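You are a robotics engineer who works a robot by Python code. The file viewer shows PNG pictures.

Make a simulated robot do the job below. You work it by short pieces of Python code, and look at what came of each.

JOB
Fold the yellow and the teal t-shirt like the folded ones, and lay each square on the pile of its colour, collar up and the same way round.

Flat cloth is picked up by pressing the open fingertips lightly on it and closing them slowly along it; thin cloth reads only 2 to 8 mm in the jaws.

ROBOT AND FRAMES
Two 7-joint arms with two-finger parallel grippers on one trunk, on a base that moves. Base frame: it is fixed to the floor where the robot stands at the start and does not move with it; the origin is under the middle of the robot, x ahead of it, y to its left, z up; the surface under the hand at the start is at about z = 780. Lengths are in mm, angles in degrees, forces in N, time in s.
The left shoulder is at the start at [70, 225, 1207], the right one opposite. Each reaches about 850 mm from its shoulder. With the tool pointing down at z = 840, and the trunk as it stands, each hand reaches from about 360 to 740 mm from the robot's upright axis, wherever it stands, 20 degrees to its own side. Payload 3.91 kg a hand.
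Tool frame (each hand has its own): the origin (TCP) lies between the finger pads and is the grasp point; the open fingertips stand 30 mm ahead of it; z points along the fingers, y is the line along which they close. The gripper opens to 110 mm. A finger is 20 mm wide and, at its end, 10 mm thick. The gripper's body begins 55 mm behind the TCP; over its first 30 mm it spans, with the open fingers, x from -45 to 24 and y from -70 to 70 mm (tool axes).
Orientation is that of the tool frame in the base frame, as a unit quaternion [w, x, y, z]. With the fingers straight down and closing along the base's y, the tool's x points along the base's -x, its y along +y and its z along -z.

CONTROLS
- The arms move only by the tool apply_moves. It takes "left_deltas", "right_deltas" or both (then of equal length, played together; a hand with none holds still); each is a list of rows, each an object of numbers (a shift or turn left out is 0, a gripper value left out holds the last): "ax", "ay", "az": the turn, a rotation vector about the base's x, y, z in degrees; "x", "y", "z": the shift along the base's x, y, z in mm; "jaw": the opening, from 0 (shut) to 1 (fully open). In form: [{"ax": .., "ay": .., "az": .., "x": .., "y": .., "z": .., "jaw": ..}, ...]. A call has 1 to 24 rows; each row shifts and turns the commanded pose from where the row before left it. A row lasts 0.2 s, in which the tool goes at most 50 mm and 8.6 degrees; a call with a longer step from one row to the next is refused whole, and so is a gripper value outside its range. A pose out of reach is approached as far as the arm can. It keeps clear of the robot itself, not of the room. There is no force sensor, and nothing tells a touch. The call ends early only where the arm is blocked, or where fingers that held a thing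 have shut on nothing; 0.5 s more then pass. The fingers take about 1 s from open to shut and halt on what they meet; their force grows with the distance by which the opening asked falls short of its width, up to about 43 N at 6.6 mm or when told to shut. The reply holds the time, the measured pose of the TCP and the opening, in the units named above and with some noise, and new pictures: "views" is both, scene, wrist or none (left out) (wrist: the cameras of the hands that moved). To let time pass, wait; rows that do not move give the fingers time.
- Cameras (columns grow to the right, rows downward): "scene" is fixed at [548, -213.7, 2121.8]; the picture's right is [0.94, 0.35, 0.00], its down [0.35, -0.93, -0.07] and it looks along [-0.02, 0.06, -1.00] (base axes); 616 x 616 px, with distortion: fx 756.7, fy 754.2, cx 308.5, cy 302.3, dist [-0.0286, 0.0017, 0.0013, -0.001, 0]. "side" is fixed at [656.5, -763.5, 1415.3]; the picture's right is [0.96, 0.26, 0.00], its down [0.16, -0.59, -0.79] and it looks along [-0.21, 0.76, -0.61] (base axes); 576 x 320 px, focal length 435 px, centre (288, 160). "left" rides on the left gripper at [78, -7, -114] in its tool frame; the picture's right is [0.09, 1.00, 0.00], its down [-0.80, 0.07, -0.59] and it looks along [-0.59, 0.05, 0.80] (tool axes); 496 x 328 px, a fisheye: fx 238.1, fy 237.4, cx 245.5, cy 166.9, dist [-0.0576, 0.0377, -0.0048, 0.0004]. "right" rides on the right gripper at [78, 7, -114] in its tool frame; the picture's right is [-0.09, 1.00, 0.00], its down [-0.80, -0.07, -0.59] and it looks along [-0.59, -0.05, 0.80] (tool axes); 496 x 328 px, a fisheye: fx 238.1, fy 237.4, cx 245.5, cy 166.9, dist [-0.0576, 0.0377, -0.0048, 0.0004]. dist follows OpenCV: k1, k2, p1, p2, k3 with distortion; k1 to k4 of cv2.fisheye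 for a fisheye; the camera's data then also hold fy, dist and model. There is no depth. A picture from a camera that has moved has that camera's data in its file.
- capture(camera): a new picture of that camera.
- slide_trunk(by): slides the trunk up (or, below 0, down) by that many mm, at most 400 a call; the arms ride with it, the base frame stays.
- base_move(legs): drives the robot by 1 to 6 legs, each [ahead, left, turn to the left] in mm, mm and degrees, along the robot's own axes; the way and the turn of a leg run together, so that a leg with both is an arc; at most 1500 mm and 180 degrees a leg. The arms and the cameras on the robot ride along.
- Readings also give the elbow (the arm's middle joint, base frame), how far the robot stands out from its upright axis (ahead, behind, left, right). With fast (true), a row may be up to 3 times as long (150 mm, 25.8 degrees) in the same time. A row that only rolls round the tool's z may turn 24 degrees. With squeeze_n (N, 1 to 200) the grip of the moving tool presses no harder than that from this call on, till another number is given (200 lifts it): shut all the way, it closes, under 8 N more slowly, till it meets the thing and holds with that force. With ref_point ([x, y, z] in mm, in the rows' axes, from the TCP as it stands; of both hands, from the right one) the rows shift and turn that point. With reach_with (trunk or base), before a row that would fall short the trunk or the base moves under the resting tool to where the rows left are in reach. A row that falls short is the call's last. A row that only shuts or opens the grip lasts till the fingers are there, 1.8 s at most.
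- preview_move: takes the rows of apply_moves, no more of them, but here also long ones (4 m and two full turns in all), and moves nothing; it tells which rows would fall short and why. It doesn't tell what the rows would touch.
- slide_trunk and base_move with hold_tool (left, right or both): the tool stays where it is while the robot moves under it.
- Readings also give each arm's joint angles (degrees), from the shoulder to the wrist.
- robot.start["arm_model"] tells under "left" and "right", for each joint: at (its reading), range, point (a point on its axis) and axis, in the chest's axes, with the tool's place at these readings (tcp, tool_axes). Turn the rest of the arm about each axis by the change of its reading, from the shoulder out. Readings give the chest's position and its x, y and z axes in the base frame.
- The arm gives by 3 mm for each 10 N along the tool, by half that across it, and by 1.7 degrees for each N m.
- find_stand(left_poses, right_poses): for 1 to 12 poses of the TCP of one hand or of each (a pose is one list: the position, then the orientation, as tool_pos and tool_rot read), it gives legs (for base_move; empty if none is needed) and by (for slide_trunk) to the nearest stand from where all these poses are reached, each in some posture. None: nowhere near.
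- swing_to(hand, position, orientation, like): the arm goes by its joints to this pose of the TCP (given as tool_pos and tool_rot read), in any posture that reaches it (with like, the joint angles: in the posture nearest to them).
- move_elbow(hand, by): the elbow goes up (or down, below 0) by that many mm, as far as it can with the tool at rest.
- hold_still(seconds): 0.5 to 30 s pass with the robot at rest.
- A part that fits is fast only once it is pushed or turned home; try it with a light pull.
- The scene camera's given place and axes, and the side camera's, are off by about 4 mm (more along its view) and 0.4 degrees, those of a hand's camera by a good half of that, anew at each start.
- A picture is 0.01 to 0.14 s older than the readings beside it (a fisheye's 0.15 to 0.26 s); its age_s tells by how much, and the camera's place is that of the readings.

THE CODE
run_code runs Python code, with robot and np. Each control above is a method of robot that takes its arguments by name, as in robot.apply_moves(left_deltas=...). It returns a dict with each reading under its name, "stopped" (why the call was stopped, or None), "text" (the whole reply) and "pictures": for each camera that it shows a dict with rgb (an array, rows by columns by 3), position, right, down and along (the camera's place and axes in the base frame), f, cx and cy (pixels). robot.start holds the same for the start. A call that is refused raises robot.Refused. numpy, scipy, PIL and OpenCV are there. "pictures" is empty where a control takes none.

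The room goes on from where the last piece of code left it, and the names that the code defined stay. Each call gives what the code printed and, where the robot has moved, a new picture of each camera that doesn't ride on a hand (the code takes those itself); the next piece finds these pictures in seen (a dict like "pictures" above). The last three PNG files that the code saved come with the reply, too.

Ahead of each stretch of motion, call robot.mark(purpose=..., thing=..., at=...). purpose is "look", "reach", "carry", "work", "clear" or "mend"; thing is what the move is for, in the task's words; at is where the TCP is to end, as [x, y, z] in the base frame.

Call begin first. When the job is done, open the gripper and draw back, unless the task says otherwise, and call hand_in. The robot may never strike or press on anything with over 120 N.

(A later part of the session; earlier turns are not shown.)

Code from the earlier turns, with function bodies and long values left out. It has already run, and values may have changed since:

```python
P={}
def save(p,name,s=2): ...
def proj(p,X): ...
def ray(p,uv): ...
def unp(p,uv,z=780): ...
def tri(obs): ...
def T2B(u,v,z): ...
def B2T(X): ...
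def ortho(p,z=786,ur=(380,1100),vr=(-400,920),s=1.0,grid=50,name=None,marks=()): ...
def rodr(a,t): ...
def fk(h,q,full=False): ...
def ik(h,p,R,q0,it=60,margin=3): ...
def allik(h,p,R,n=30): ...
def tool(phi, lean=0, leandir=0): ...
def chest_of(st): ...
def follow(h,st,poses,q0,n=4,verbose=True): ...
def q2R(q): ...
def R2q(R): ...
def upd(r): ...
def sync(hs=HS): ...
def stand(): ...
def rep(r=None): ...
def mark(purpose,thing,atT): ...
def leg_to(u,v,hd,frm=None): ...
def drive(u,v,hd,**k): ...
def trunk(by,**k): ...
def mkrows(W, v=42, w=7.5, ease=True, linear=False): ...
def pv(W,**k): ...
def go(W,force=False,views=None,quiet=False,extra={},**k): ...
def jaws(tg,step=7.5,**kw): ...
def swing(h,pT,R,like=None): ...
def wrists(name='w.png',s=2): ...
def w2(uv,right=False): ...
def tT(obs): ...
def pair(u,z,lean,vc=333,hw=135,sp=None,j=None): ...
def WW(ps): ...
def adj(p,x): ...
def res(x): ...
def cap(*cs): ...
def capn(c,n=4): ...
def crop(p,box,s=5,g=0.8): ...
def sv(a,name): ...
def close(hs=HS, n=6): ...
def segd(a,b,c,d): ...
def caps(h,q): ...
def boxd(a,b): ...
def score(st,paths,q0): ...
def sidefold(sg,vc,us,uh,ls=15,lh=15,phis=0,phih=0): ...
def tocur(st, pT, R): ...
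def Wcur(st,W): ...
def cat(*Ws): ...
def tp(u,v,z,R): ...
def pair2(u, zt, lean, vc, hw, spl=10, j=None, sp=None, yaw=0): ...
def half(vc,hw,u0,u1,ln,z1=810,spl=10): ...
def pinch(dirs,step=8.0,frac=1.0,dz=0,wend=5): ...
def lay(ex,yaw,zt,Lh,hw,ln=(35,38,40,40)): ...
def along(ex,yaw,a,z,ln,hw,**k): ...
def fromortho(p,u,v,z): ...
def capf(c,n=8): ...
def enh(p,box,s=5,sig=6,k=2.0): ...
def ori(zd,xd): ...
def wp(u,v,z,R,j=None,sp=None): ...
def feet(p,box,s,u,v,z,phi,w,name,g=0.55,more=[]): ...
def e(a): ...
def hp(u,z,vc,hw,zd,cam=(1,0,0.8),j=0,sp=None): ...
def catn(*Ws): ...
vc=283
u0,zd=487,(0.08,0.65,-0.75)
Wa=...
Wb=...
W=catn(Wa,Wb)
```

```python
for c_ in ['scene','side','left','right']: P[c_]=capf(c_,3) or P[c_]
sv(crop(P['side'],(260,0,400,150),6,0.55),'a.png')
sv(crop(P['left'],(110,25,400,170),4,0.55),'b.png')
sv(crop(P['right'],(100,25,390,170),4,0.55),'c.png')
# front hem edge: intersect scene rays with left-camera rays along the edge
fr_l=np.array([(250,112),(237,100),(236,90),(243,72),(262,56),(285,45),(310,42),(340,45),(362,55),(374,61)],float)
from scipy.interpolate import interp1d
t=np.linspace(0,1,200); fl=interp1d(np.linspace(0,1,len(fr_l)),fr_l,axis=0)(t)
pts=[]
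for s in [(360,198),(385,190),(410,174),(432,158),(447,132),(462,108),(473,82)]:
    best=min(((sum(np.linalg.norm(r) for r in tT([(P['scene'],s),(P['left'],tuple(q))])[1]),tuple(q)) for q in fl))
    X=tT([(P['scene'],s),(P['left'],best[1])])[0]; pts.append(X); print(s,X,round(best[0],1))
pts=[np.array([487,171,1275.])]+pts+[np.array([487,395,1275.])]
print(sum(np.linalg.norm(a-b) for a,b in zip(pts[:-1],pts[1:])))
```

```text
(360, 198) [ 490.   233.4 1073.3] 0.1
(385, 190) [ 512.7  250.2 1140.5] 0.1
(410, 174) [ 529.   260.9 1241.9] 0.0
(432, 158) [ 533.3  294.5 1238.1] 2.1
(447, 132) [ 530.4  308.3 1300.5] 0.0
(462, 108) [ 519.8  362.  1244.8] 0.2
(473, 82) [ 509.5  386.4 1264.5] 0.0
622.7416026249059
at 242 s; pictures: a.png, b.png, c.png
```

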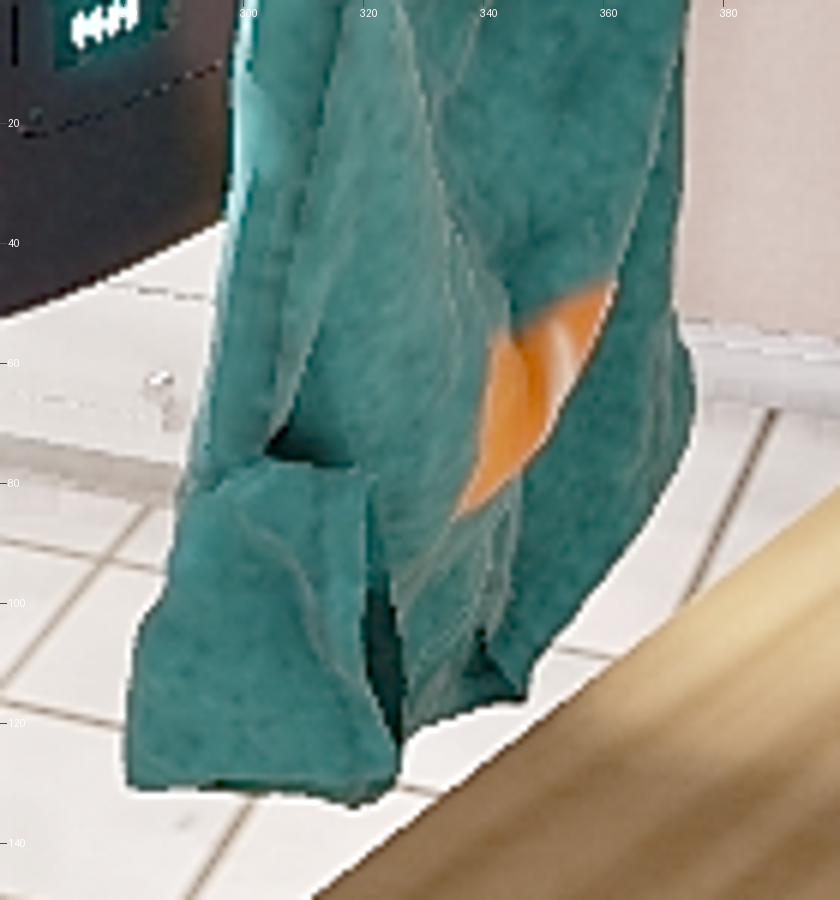

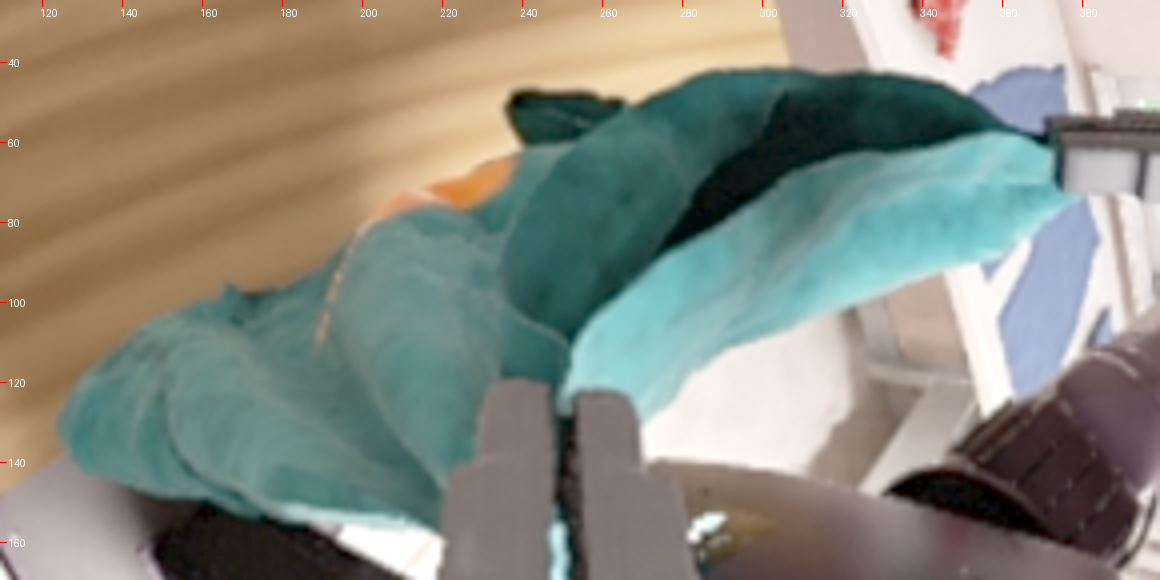

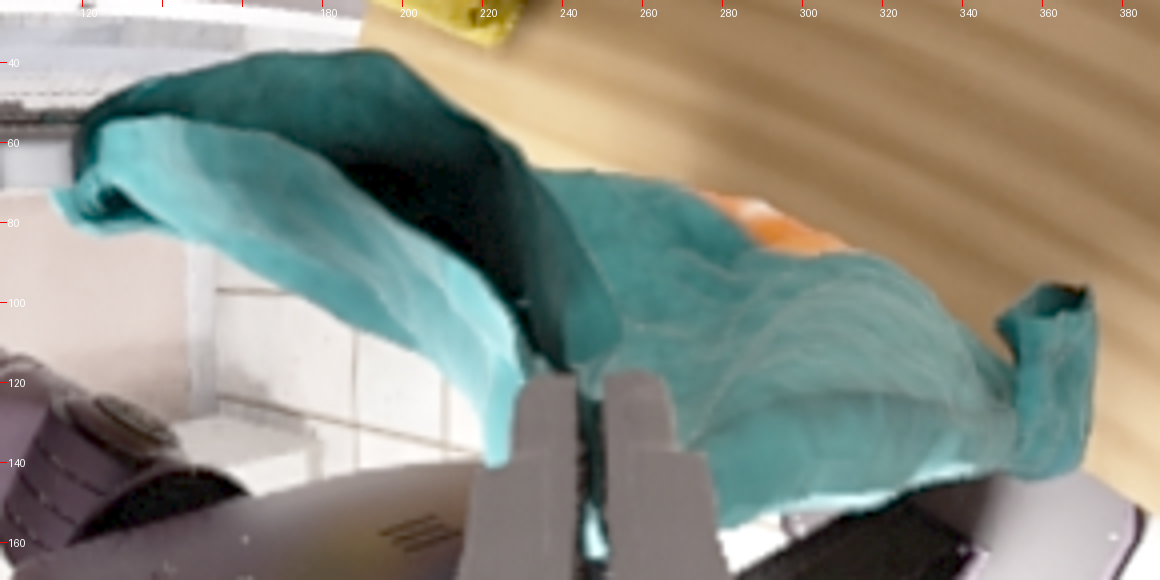

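```python
def best(p,px,q,cands):
    b=min(((sum(np.linalg.norm(r) for r in tT([(p,px),(q,tuple(c))])[1]),tuple(c)) for c in cands))
    return tT([(p,px),(q,b[1])])[0],np.round(b[1],1),round(b[0],1)
def poly(pts,n=120):
    pts=np.array(pts,float); return interp1d(np.linspace(0,1,len(pts)),pts,axis=0)(np.linspace(0,1,n))
print('Rcuff top',tT([(P['side'],(320,78)),(P['right'],(349,104))]),tT([(P['side'],(320,78)),(P['right'],(370,97))]))
print('Rcuff bot',tT([(P['side'],(321,133)),(P['right'],(370,97))]),tT([(P['side'],(321,133)),(P['left'],(237,50))]))
print('Rsh',tT([(P['side'],(281,130)),(P['right'],(368,138))]))
print('tip',tT([(P['side'],(346,116)),(P['left'],(167,96))]))
print('Lsil',best(P['side'],(374,65),P['left'],poly([(150,105),(132,115),(124,130),(128,140),(150,148)])))
print('Lsil2',best(P['side'],(362,90),P['left'],poly([(167,98),(150,105),(132,115),(124,130),(128,140),(150,148)])))
sv(crop(P['left'],(110,70,230,170),9,0.5),'a.png')
sv(crop(P['scene'],(290,20,490,280),4,0.6),'b.png')
```

```text
Rcuff top (array([ 505.5,  157.3, 1048.1]), [array([ 1.3, -0. ]), array([0.2, 1.5])]) (array([ 528.6,  128. , 1067.3]), [array([ 3.1, -0. ]), array([0.7, 3.8])])
Rcuff bot (array([523.6, 144.9, 941.6]), [array([ 1.7, -0. ]), array([0.3, 1.7])]) (array([524.2, 137. , 946.3]), [array([-0.2, -0.1]), array([-0.2, -0.2])])
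Rsh (array([448. , 115.6, 932. ]), [array([1.8, 0.2]), array([0.2, 1.8])])
tip (array([477.3, 311.9, 880.1]), [array([0.1, 0. ]), array([0.1, 0.1])])
Lsil (array([467.5, 440.4, 956.6]), array([124.3, 130.8]), np.float64(0.0))
Lsil2 (array([446.3, 435. , 884.4]), array([125.6, 134. ]), np.float64(0.0))
at 242 s; pictures: a.png, b.png
```

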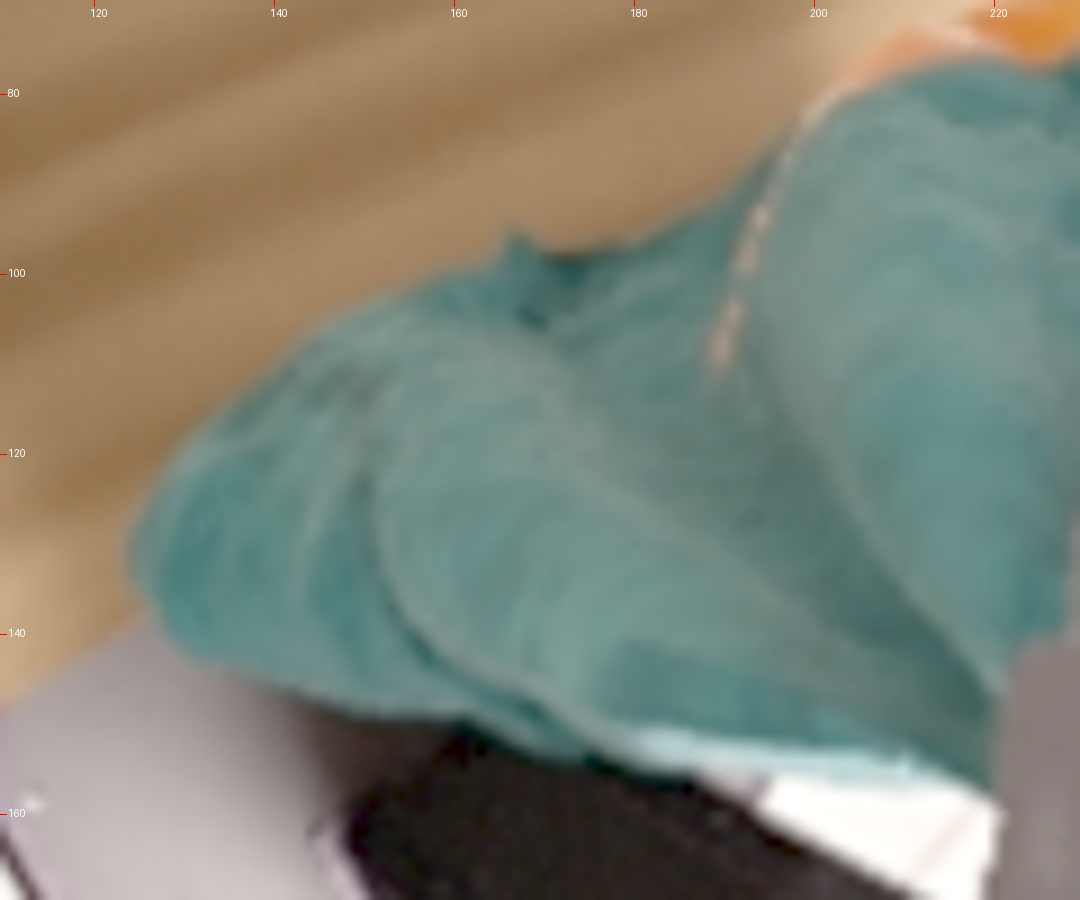

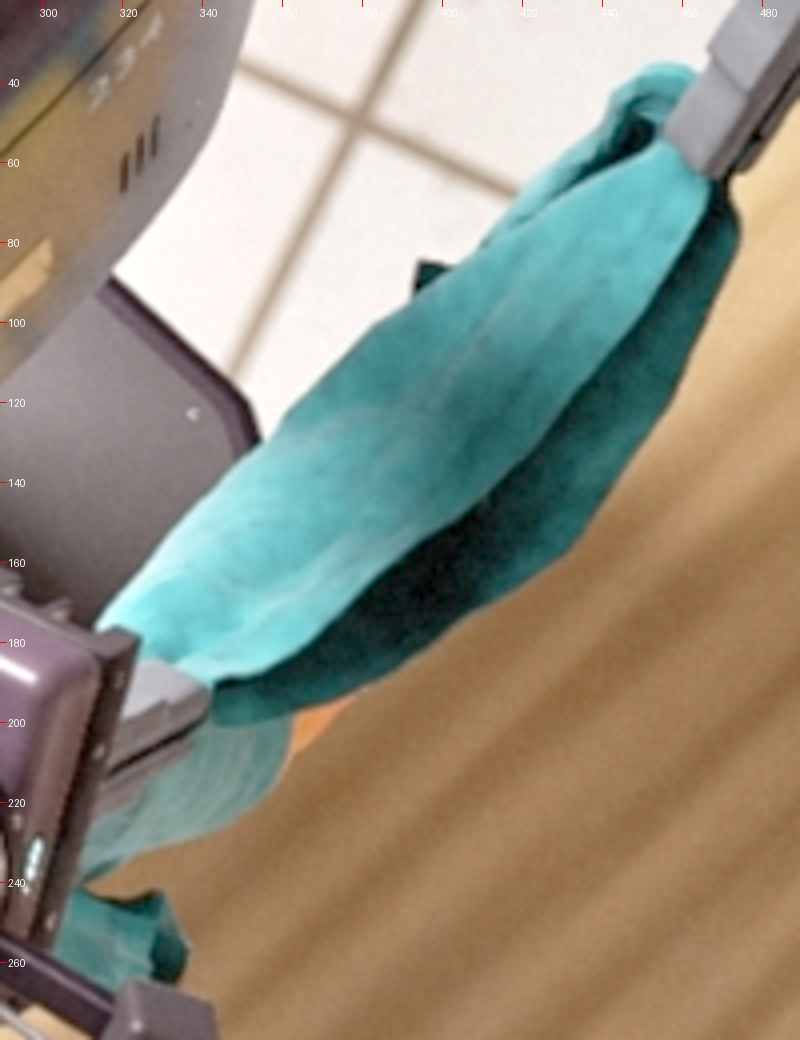

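```python
W=catn(hp(492,1180,228,123,(0.05,0.58,-0.8),cam=(1,0,0.4),sp=26),
       hp(545,1112,240,123,(0.05,0.5,-0.86),cam=(1,0,0.3),sp=28),
       hp(615,1045,320,123,(0.05,0.42,-0.9),cam=(1,0,0.2),sp=36),
       hp(680,985,375,123,(0.05,0.35,-0.93),cam=(1,0,0.1),sp=32))
print(pv(W))
mark('carry','teal t-shirt',(680,375,1010))
go(W)
for c_ in ['scene','side','left','right']: P[c_]=capf(c_,3) or P[c_]
sv(crop(P['side'],(280,30,500,220),5,0.55),'a.png')
wrists()
```

```text
(16, 'every row is in reach')
16 rows
left at [ 678.7  508.2 1012.9] err [ 0.2 -0.3 -0.1] w 2.7 q [ 122   59 -121  106  -65   27  -41]
right at [ 679.7  240.9 1012.8] err [ 1.2 -0.6 -0.2] w 2.7 q [ 106   35 -100  104  -65   17  -18]
stand (np.float64(195.3), np.float64(277.9), np.float64(0.4), 1.1) t 245.9
at 246 s; pictures: scene, side, a.png, w.png
```

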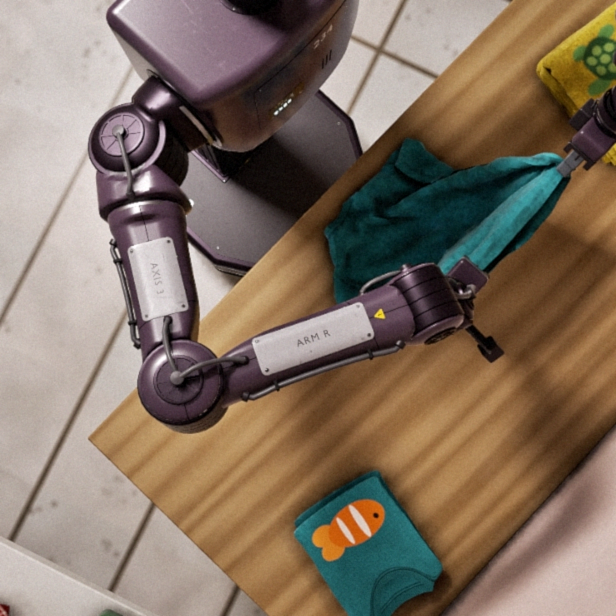

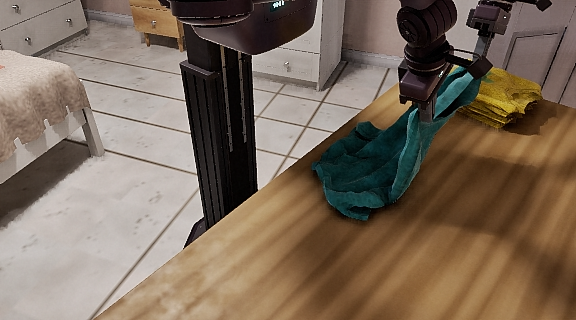

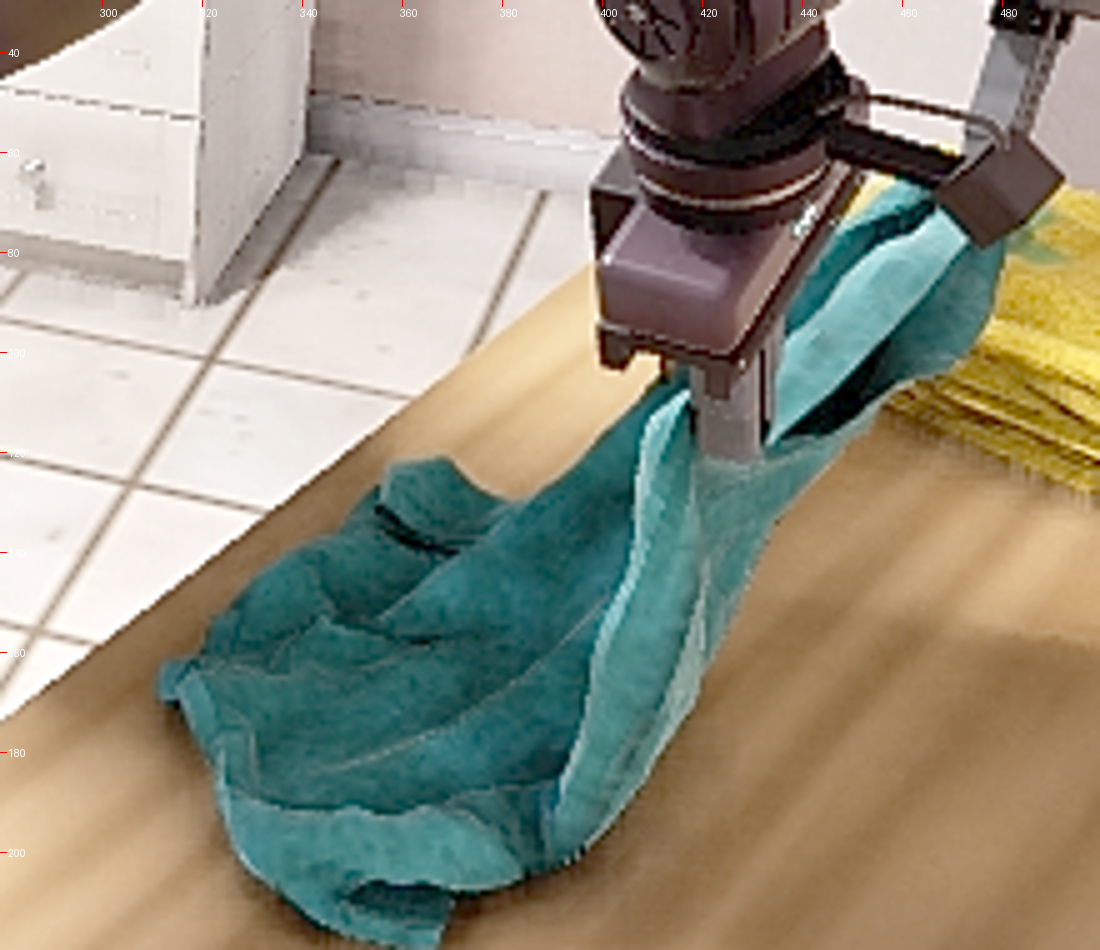

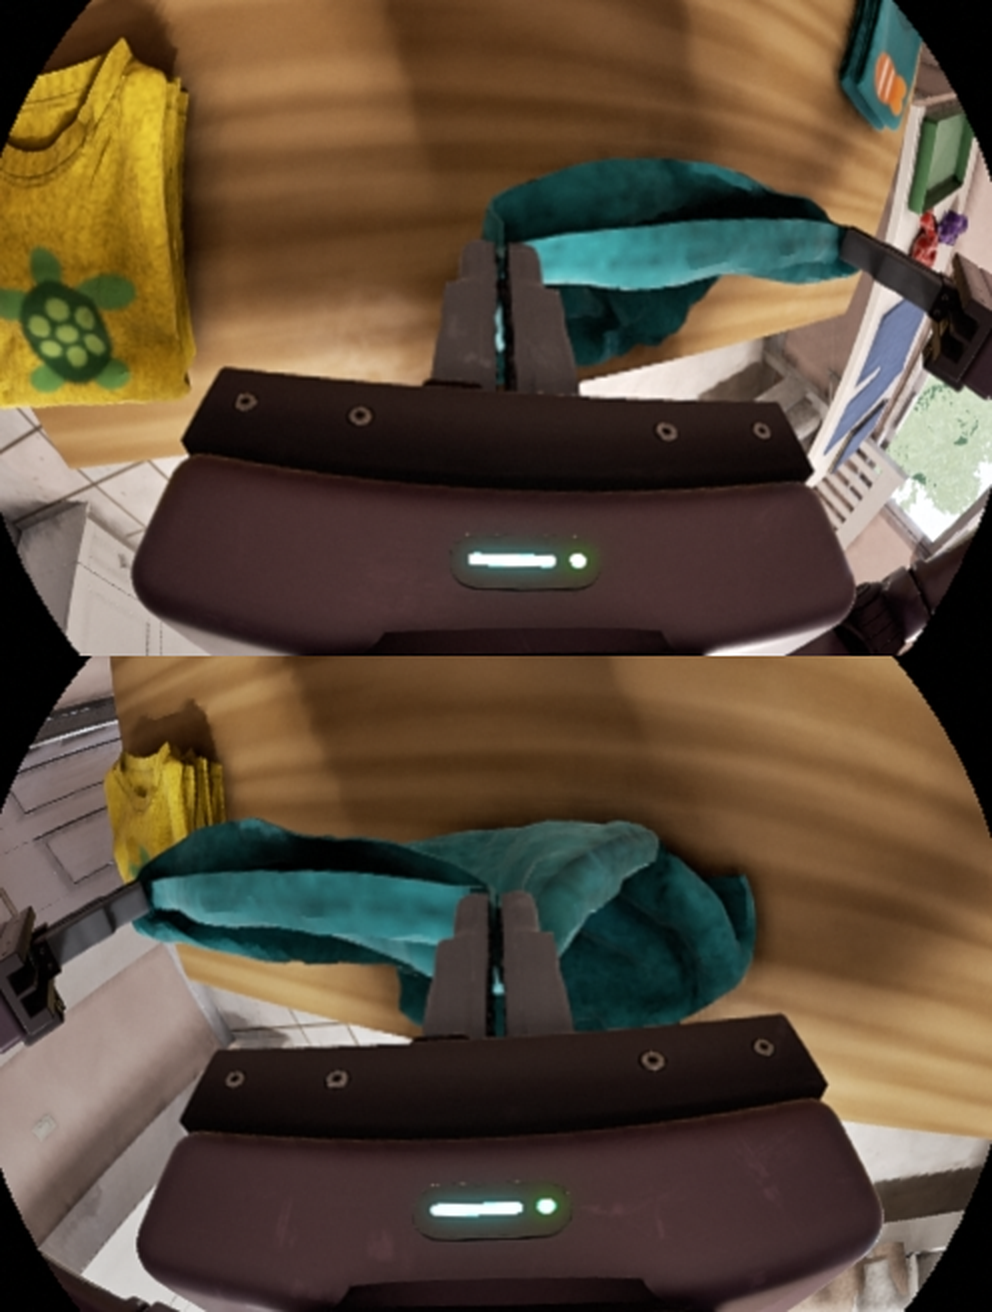

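```python
sv(ortho(P['scene'],790,(400,760),(60,560),2.4,50),'a.png') if False else None
import inspect; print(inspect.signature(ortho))
ortho(P['scene'],790,(400,760),(60,560),2.4,50,'a.png')
for n,px in [('Rcollar',(312,166)),('Rsh',(324,192)),('cuffR',(367,219)),('cuffR2',(370,208)),('Rarmpit',(390,201))]: print(n,B2T(unp(P['side'],px,790)).round())
```

```text
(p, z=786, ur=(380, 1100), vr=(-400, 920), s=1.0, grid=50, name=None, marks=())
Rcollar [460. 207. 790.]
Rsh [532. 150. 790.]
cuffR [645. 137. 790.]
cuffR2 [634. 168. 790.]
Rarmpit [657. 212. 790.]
at 246 s; pictures: a.png
```

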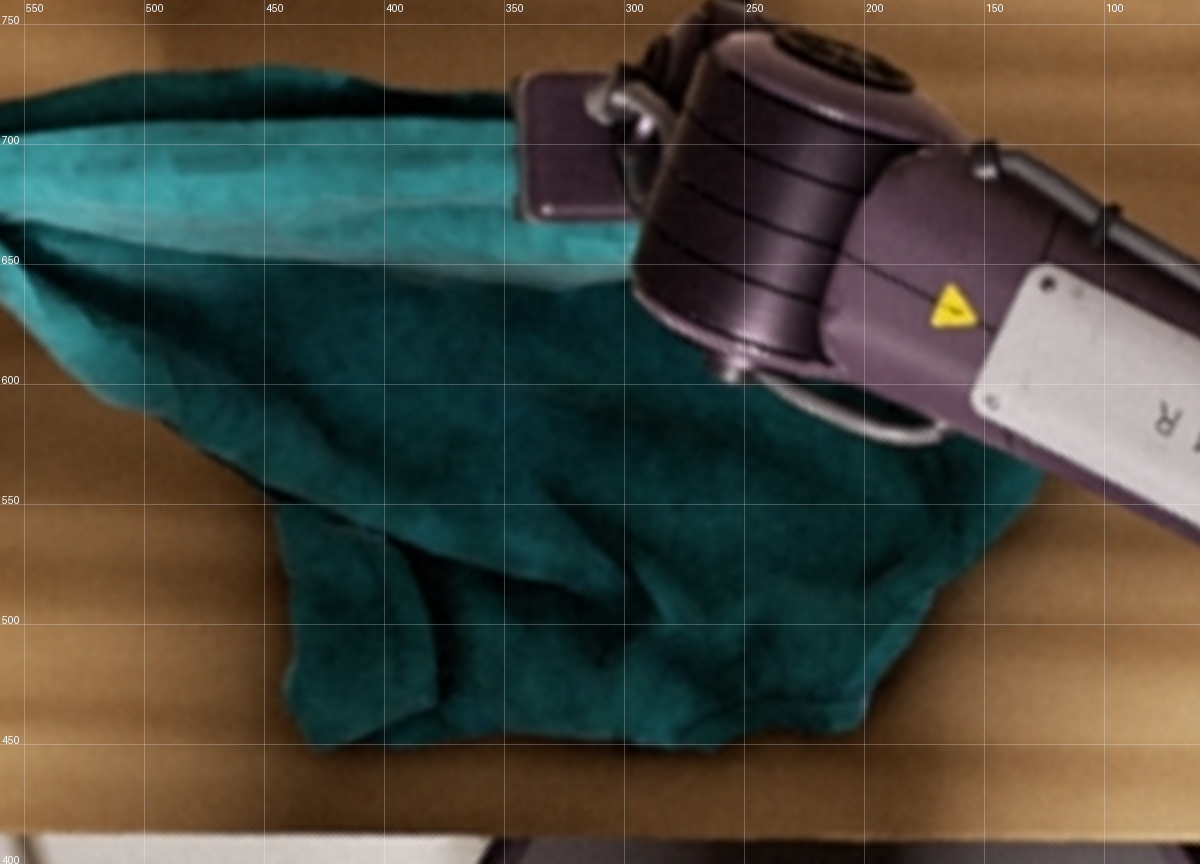

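```python
W=catn(hp(745,925,325,123,(0.08,0.28,-0.95),cam=(1,0,0.1),sp=32),
       hp(815,850,290,123,(0.14,0.2,-0.96),cam=(1,0,0.1),sp=30),
       hp(858,805,283,123,(0.2,0.15,-0.96),cam=(1,0,0.1),sp=24),
       hp(875,787,283,123,(0.22,0.12,-0.96),cam=(1,0,0.1),sp=14))
print(pv(W))
mark('carry','teal t-shirt',(870,283,817))
go(W)
for c_ in ['scene','side','left','right']: P[c_]=capf(c_,3) or P[c_]
ortho(P['scene'],786,(400,940),(20,560),2,50,'a.png')
sv(crop(P['side'],(290,90,576,320),4,0.55),'b.png')
wrists()
```

```text
(13, 'every row is in reach')
13 rows
left at [868.8 408.4 817.1] err [ 0.5 -1.2  1.1] w 2.7 q [  89   11 -126   50  -46   17  -41]
right at [868.3 155.4 816. ] err [-0.1 -1.  -0. ] w 2.7 q [  87   12 -118   48  -50   13  -46]
stand (np.float64(195.3), np.float64(277.9), np.float64(0.4), 1.1) t 249.8
at 250 s; pictures: scene, side, a.png, b.png, w.png
```

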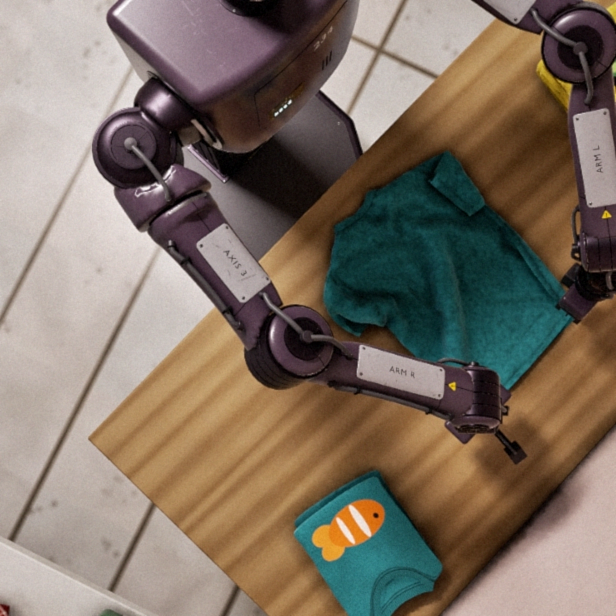

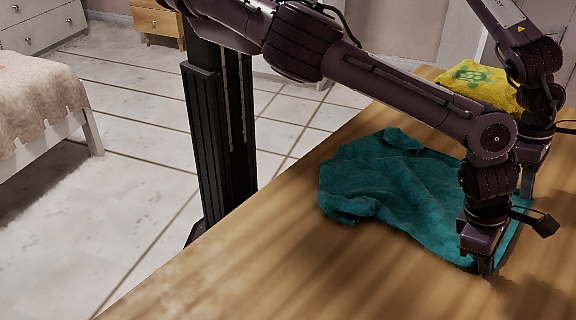

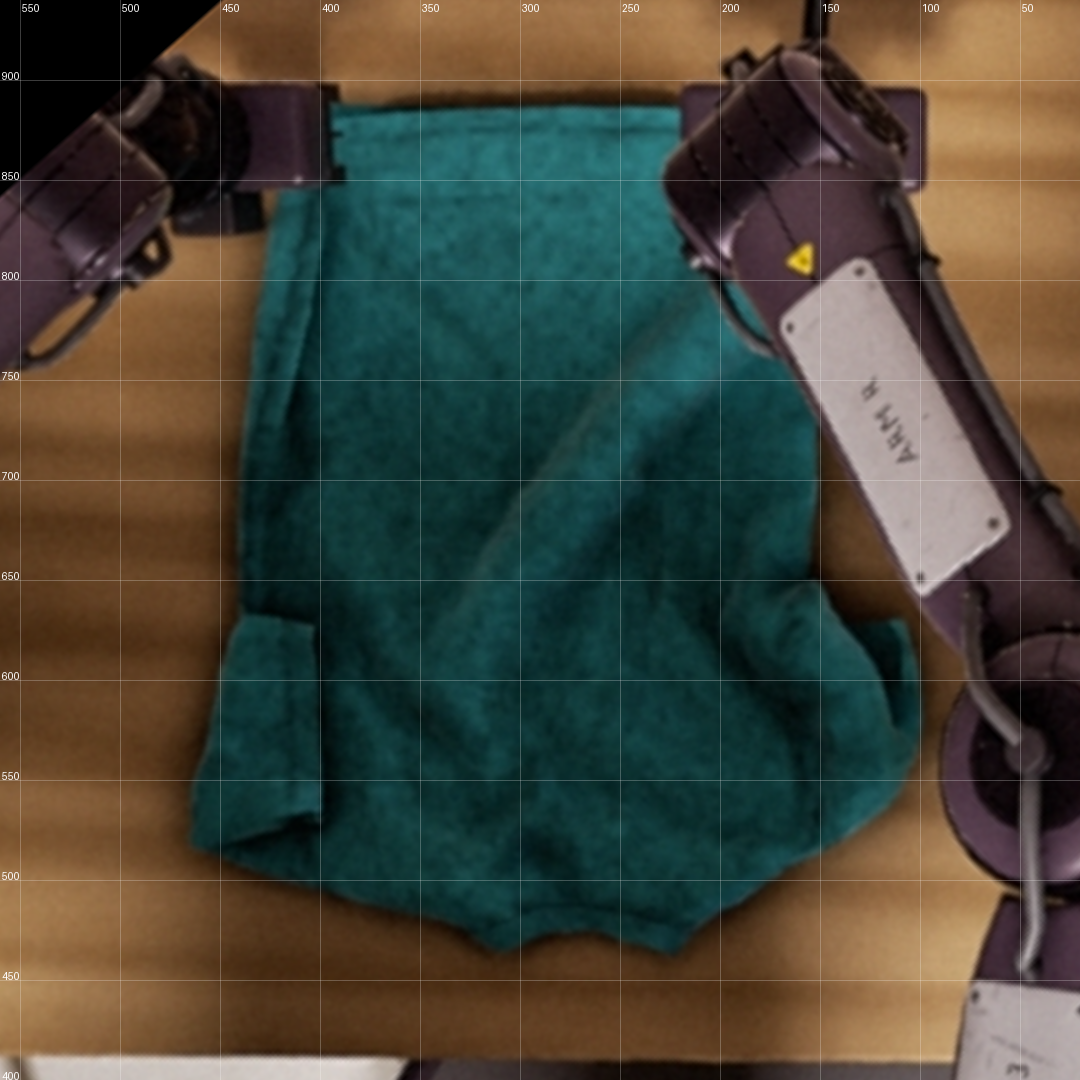

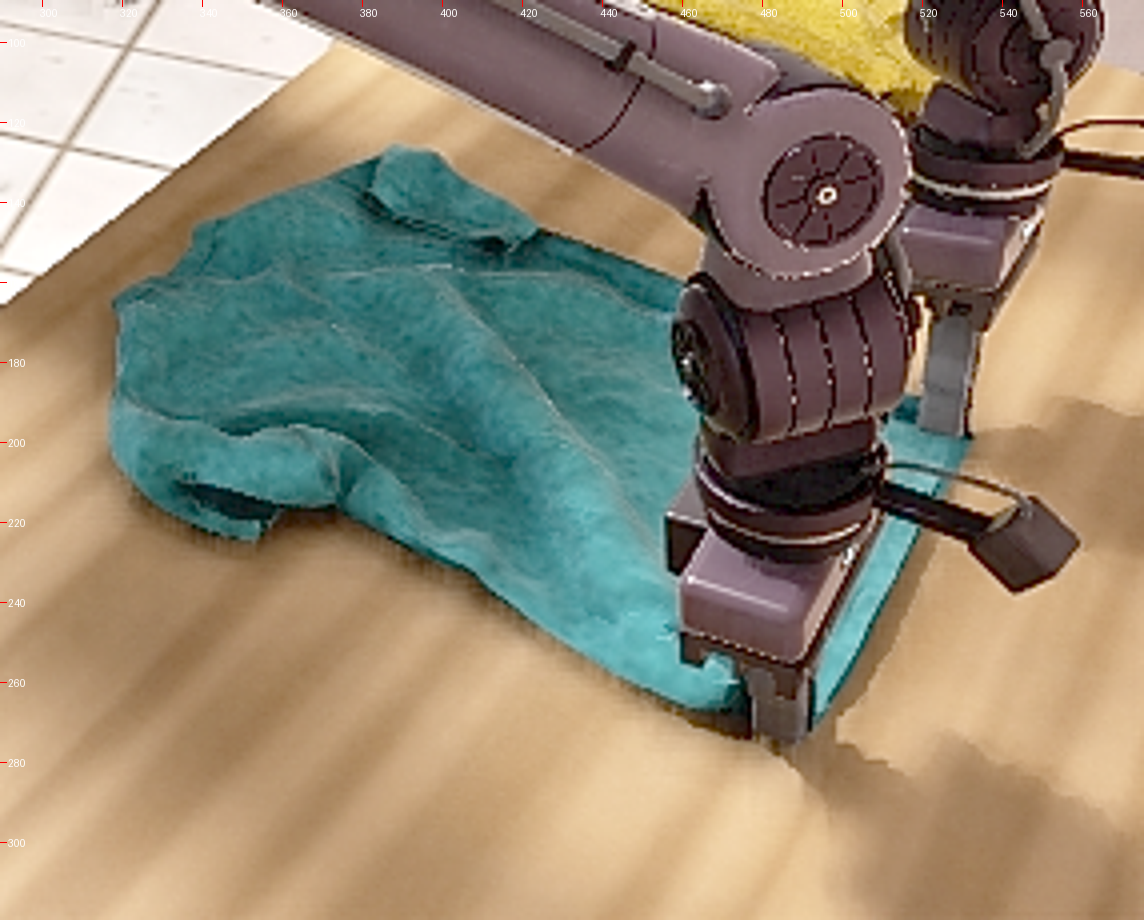

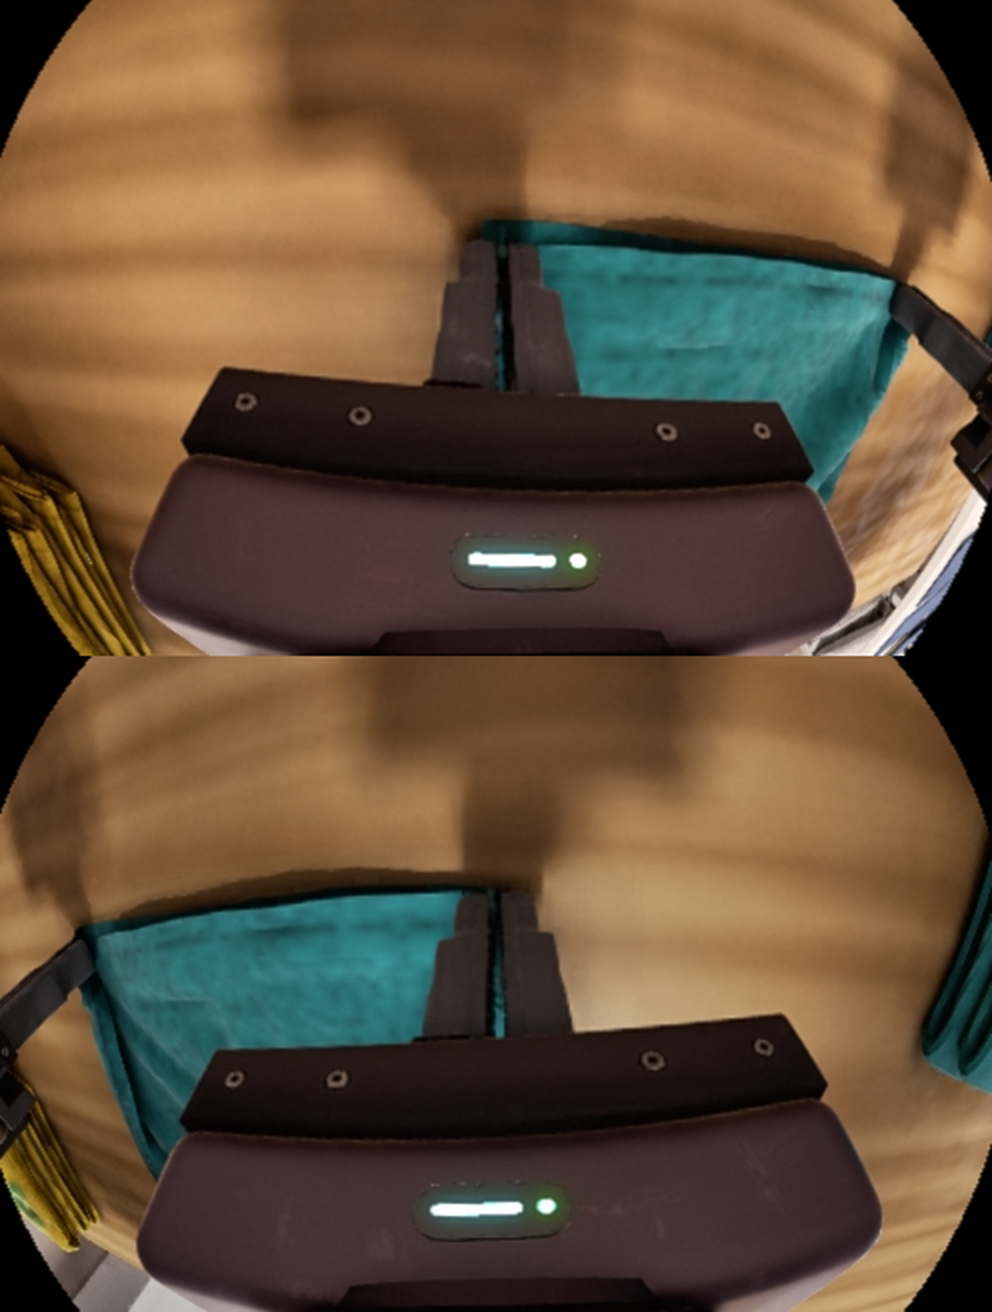

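```python
zd=(0.22,0.12,-0.96)
W=catn(hp(875,786.5,283,125,zd,cam=(1,0,0.1),j=14,sp=2))
W=catn(hp(875,786.5,283,126,zd,cam=(1,0,0.1),j=14,sp=1.2),hp(872,786.5,283,175,(0.21,0.1,-0.97),cam=(1,0,0.1),j=14,sp=16),hp(850,830,283,200,(0.18,0.06,-0.98),cam=(1,0,0.1),j=14,sp=28))
Wn={'left':[((720,490,930),tool(0,0),14,40),((590,440,920),tool(0,0),14,36)],'right':[((720,60,930),tool(0,0),30,40),((590,70,920),tool(0,0),40,36)]}
W=catn(W,Wn); print(pv(W))
mark('clear','teal t-shirt',(590,440,920))
go(W)
for c_ in ['scene','side','left','right']: P[c_]=capf(c_,3) or P[c_]
ortho(P['scene'],786,(400,940),(20,560),2,50,'a.png')
sv(crop(P['side'],(290,90,576,320),4,0.55),'b.png')
wrists()
```

```text
(16, 'every row is in reach')
16 rows
left at [590.  440.3 919.9] err [-0.   0.3 -0.1] w 14.0 q [ 111   42 -119  121  -69    6  -14]
right at [590.3  69.6 919.8] err [ 0.3 -0.4 -0.2] w 39.8 q [ 110   52 -118  122  -74    4  -23]
stand (np.float64(195.3), np.float64(277.9), np.float64(0.4), 1.8) t 254.4
at 254 s; pictures: scene, side, a.png, b.png, w.png
```

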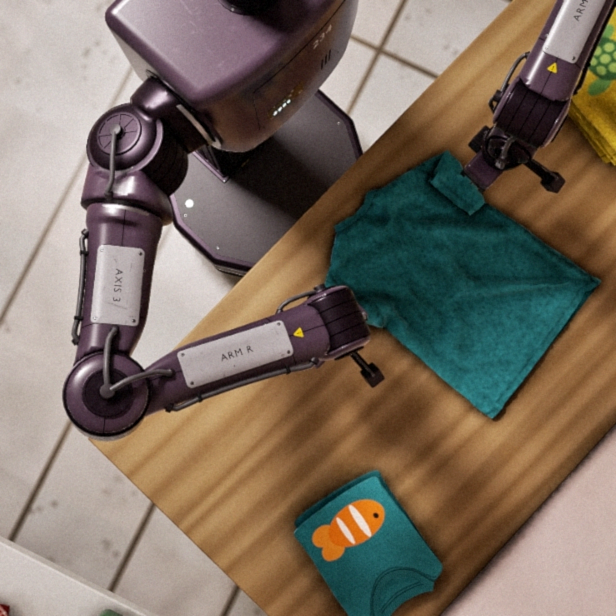

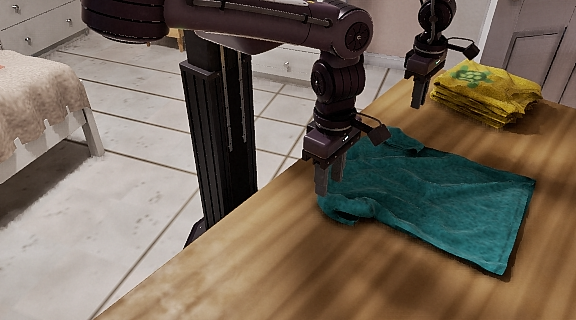

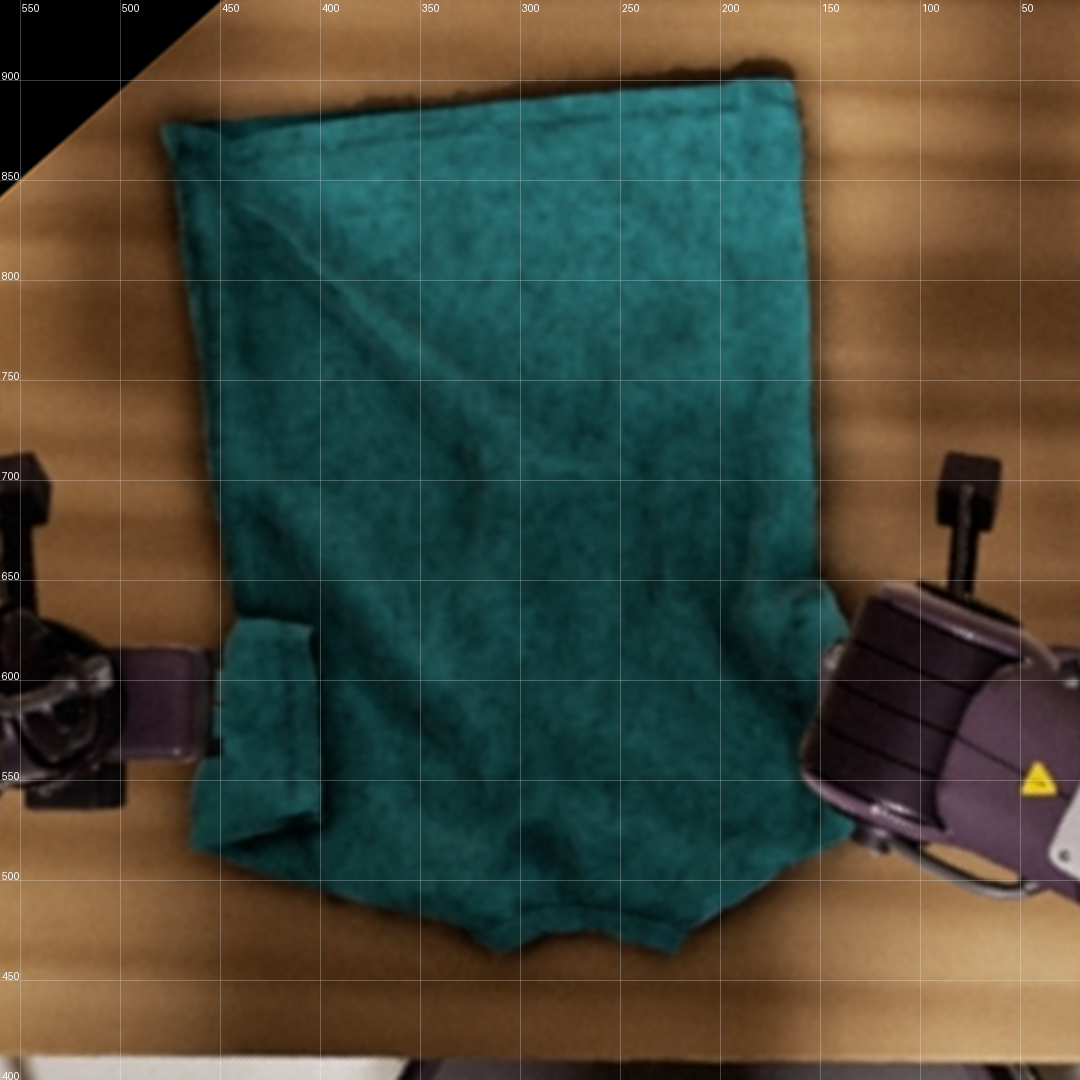

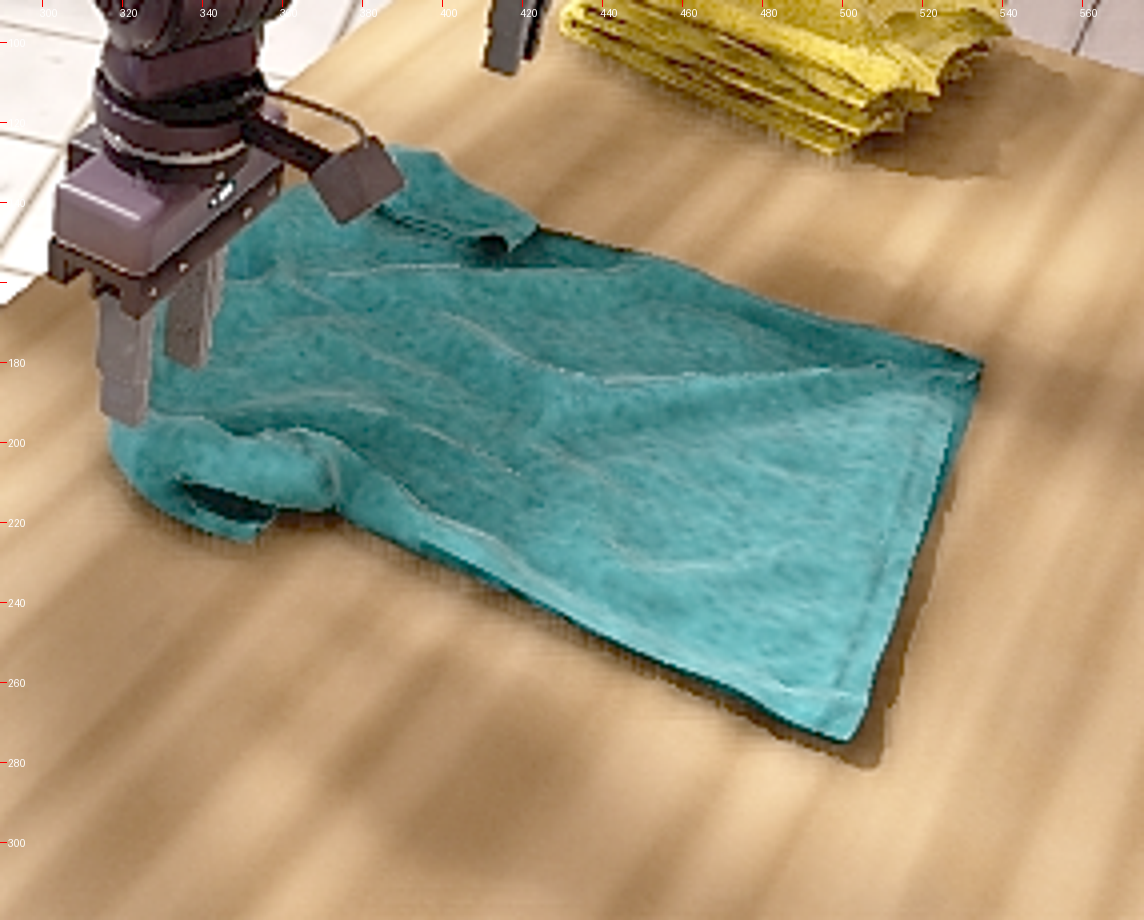

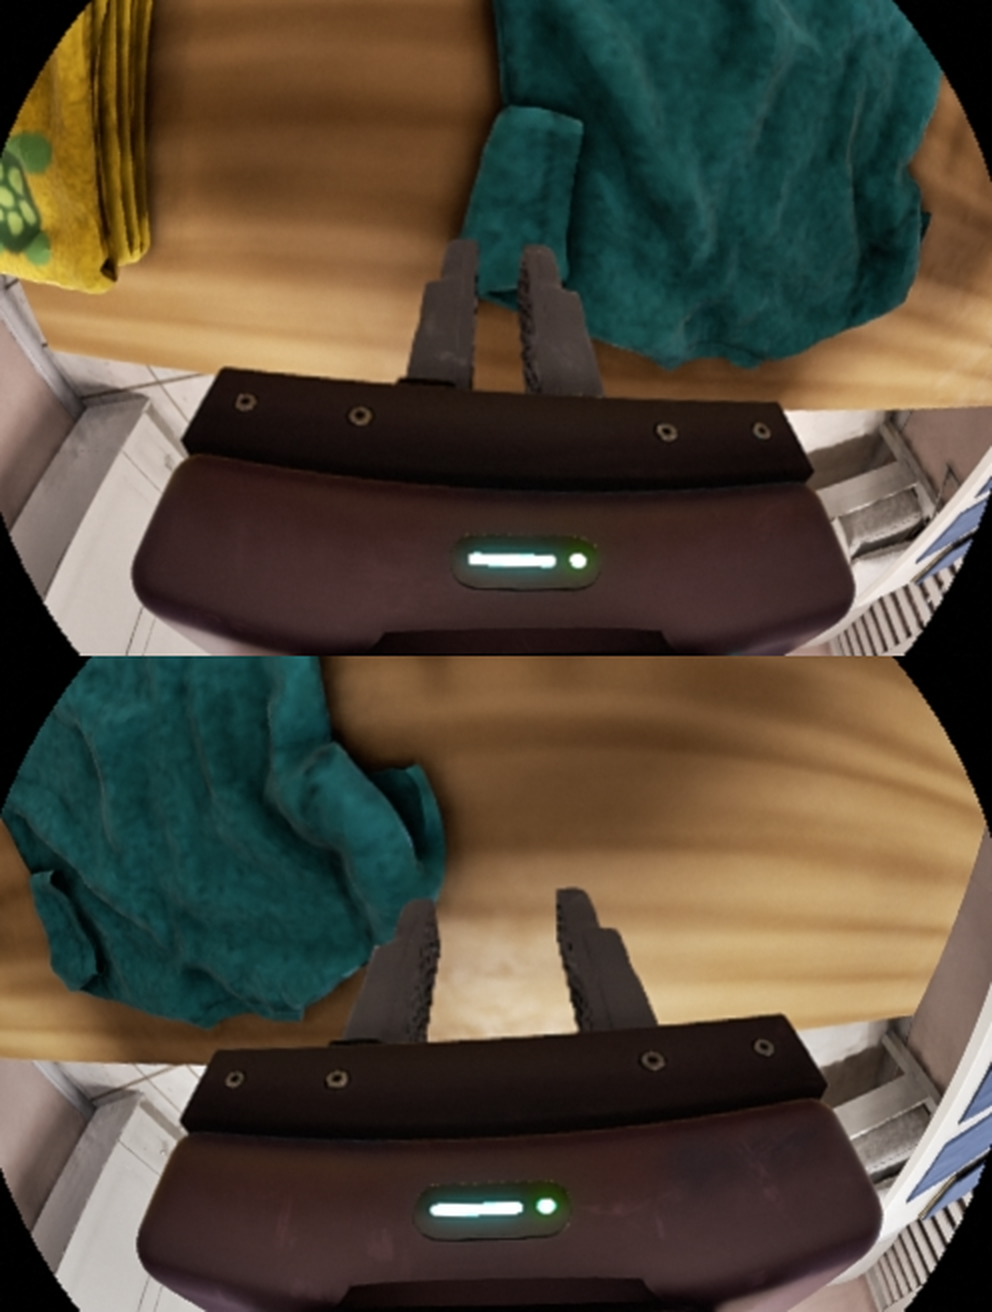

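```python
sv(crop(P['right'],(110,20,240,170),7,0.5),'a.png')
sv(crop(P['side'],(305,180,390,235),12,0.5),'b.png')
sv(crop(P['left'],(215,35,315,165),7,0.5),'c.png')
for n,o in {'cuffcorner':[(P['side'],(353,224.5)),(P['right'],(208,54))],'cuffin':[(P['side'],(358,217)),(P['right'],(187,56))],'notch':[(P['side'],(335,210)),(P['right'],(208,105))],'armpit':[(P['side'],(373,217)),(P['right'],(166,44))],
 'Lc1':[(P['side'],(417,151)),(P['left'],(291,61))],'Lc2':[(P['side'],(383,138)),(P['left'],(283,143))]}.items(): print(n,tT(o))
```

```text
cuffcorner (array([633.9, 102.8, 794.5]), [array([0.4, 0.1]), array([0.4, 0.6])])
cuffin (array([634.5, 122.6, 799.5]), [array([1.2, 0.2]), array([1.2, 1.8])])
notch (array([582.8, 110.4, 799.4]), [array([-1.2, -0.8]), array([-0.7, -2.4])])
armpit (array([653.3, 145. , 794.1]), [array([-0.1, -0. ]), array([-0.1, -0.2])])
Lc1 (array([628.7, 398.5, 798.6]), [array([ 0.1, -0. ]), array([0. , 0.2])])
Lc2 (array([537.9, 393.3, 802.5]), [array([-0.8, -0.9]), array([ 0.2, -2.5])])
at 254 s; pictures: a.png, b.png, c.png
```

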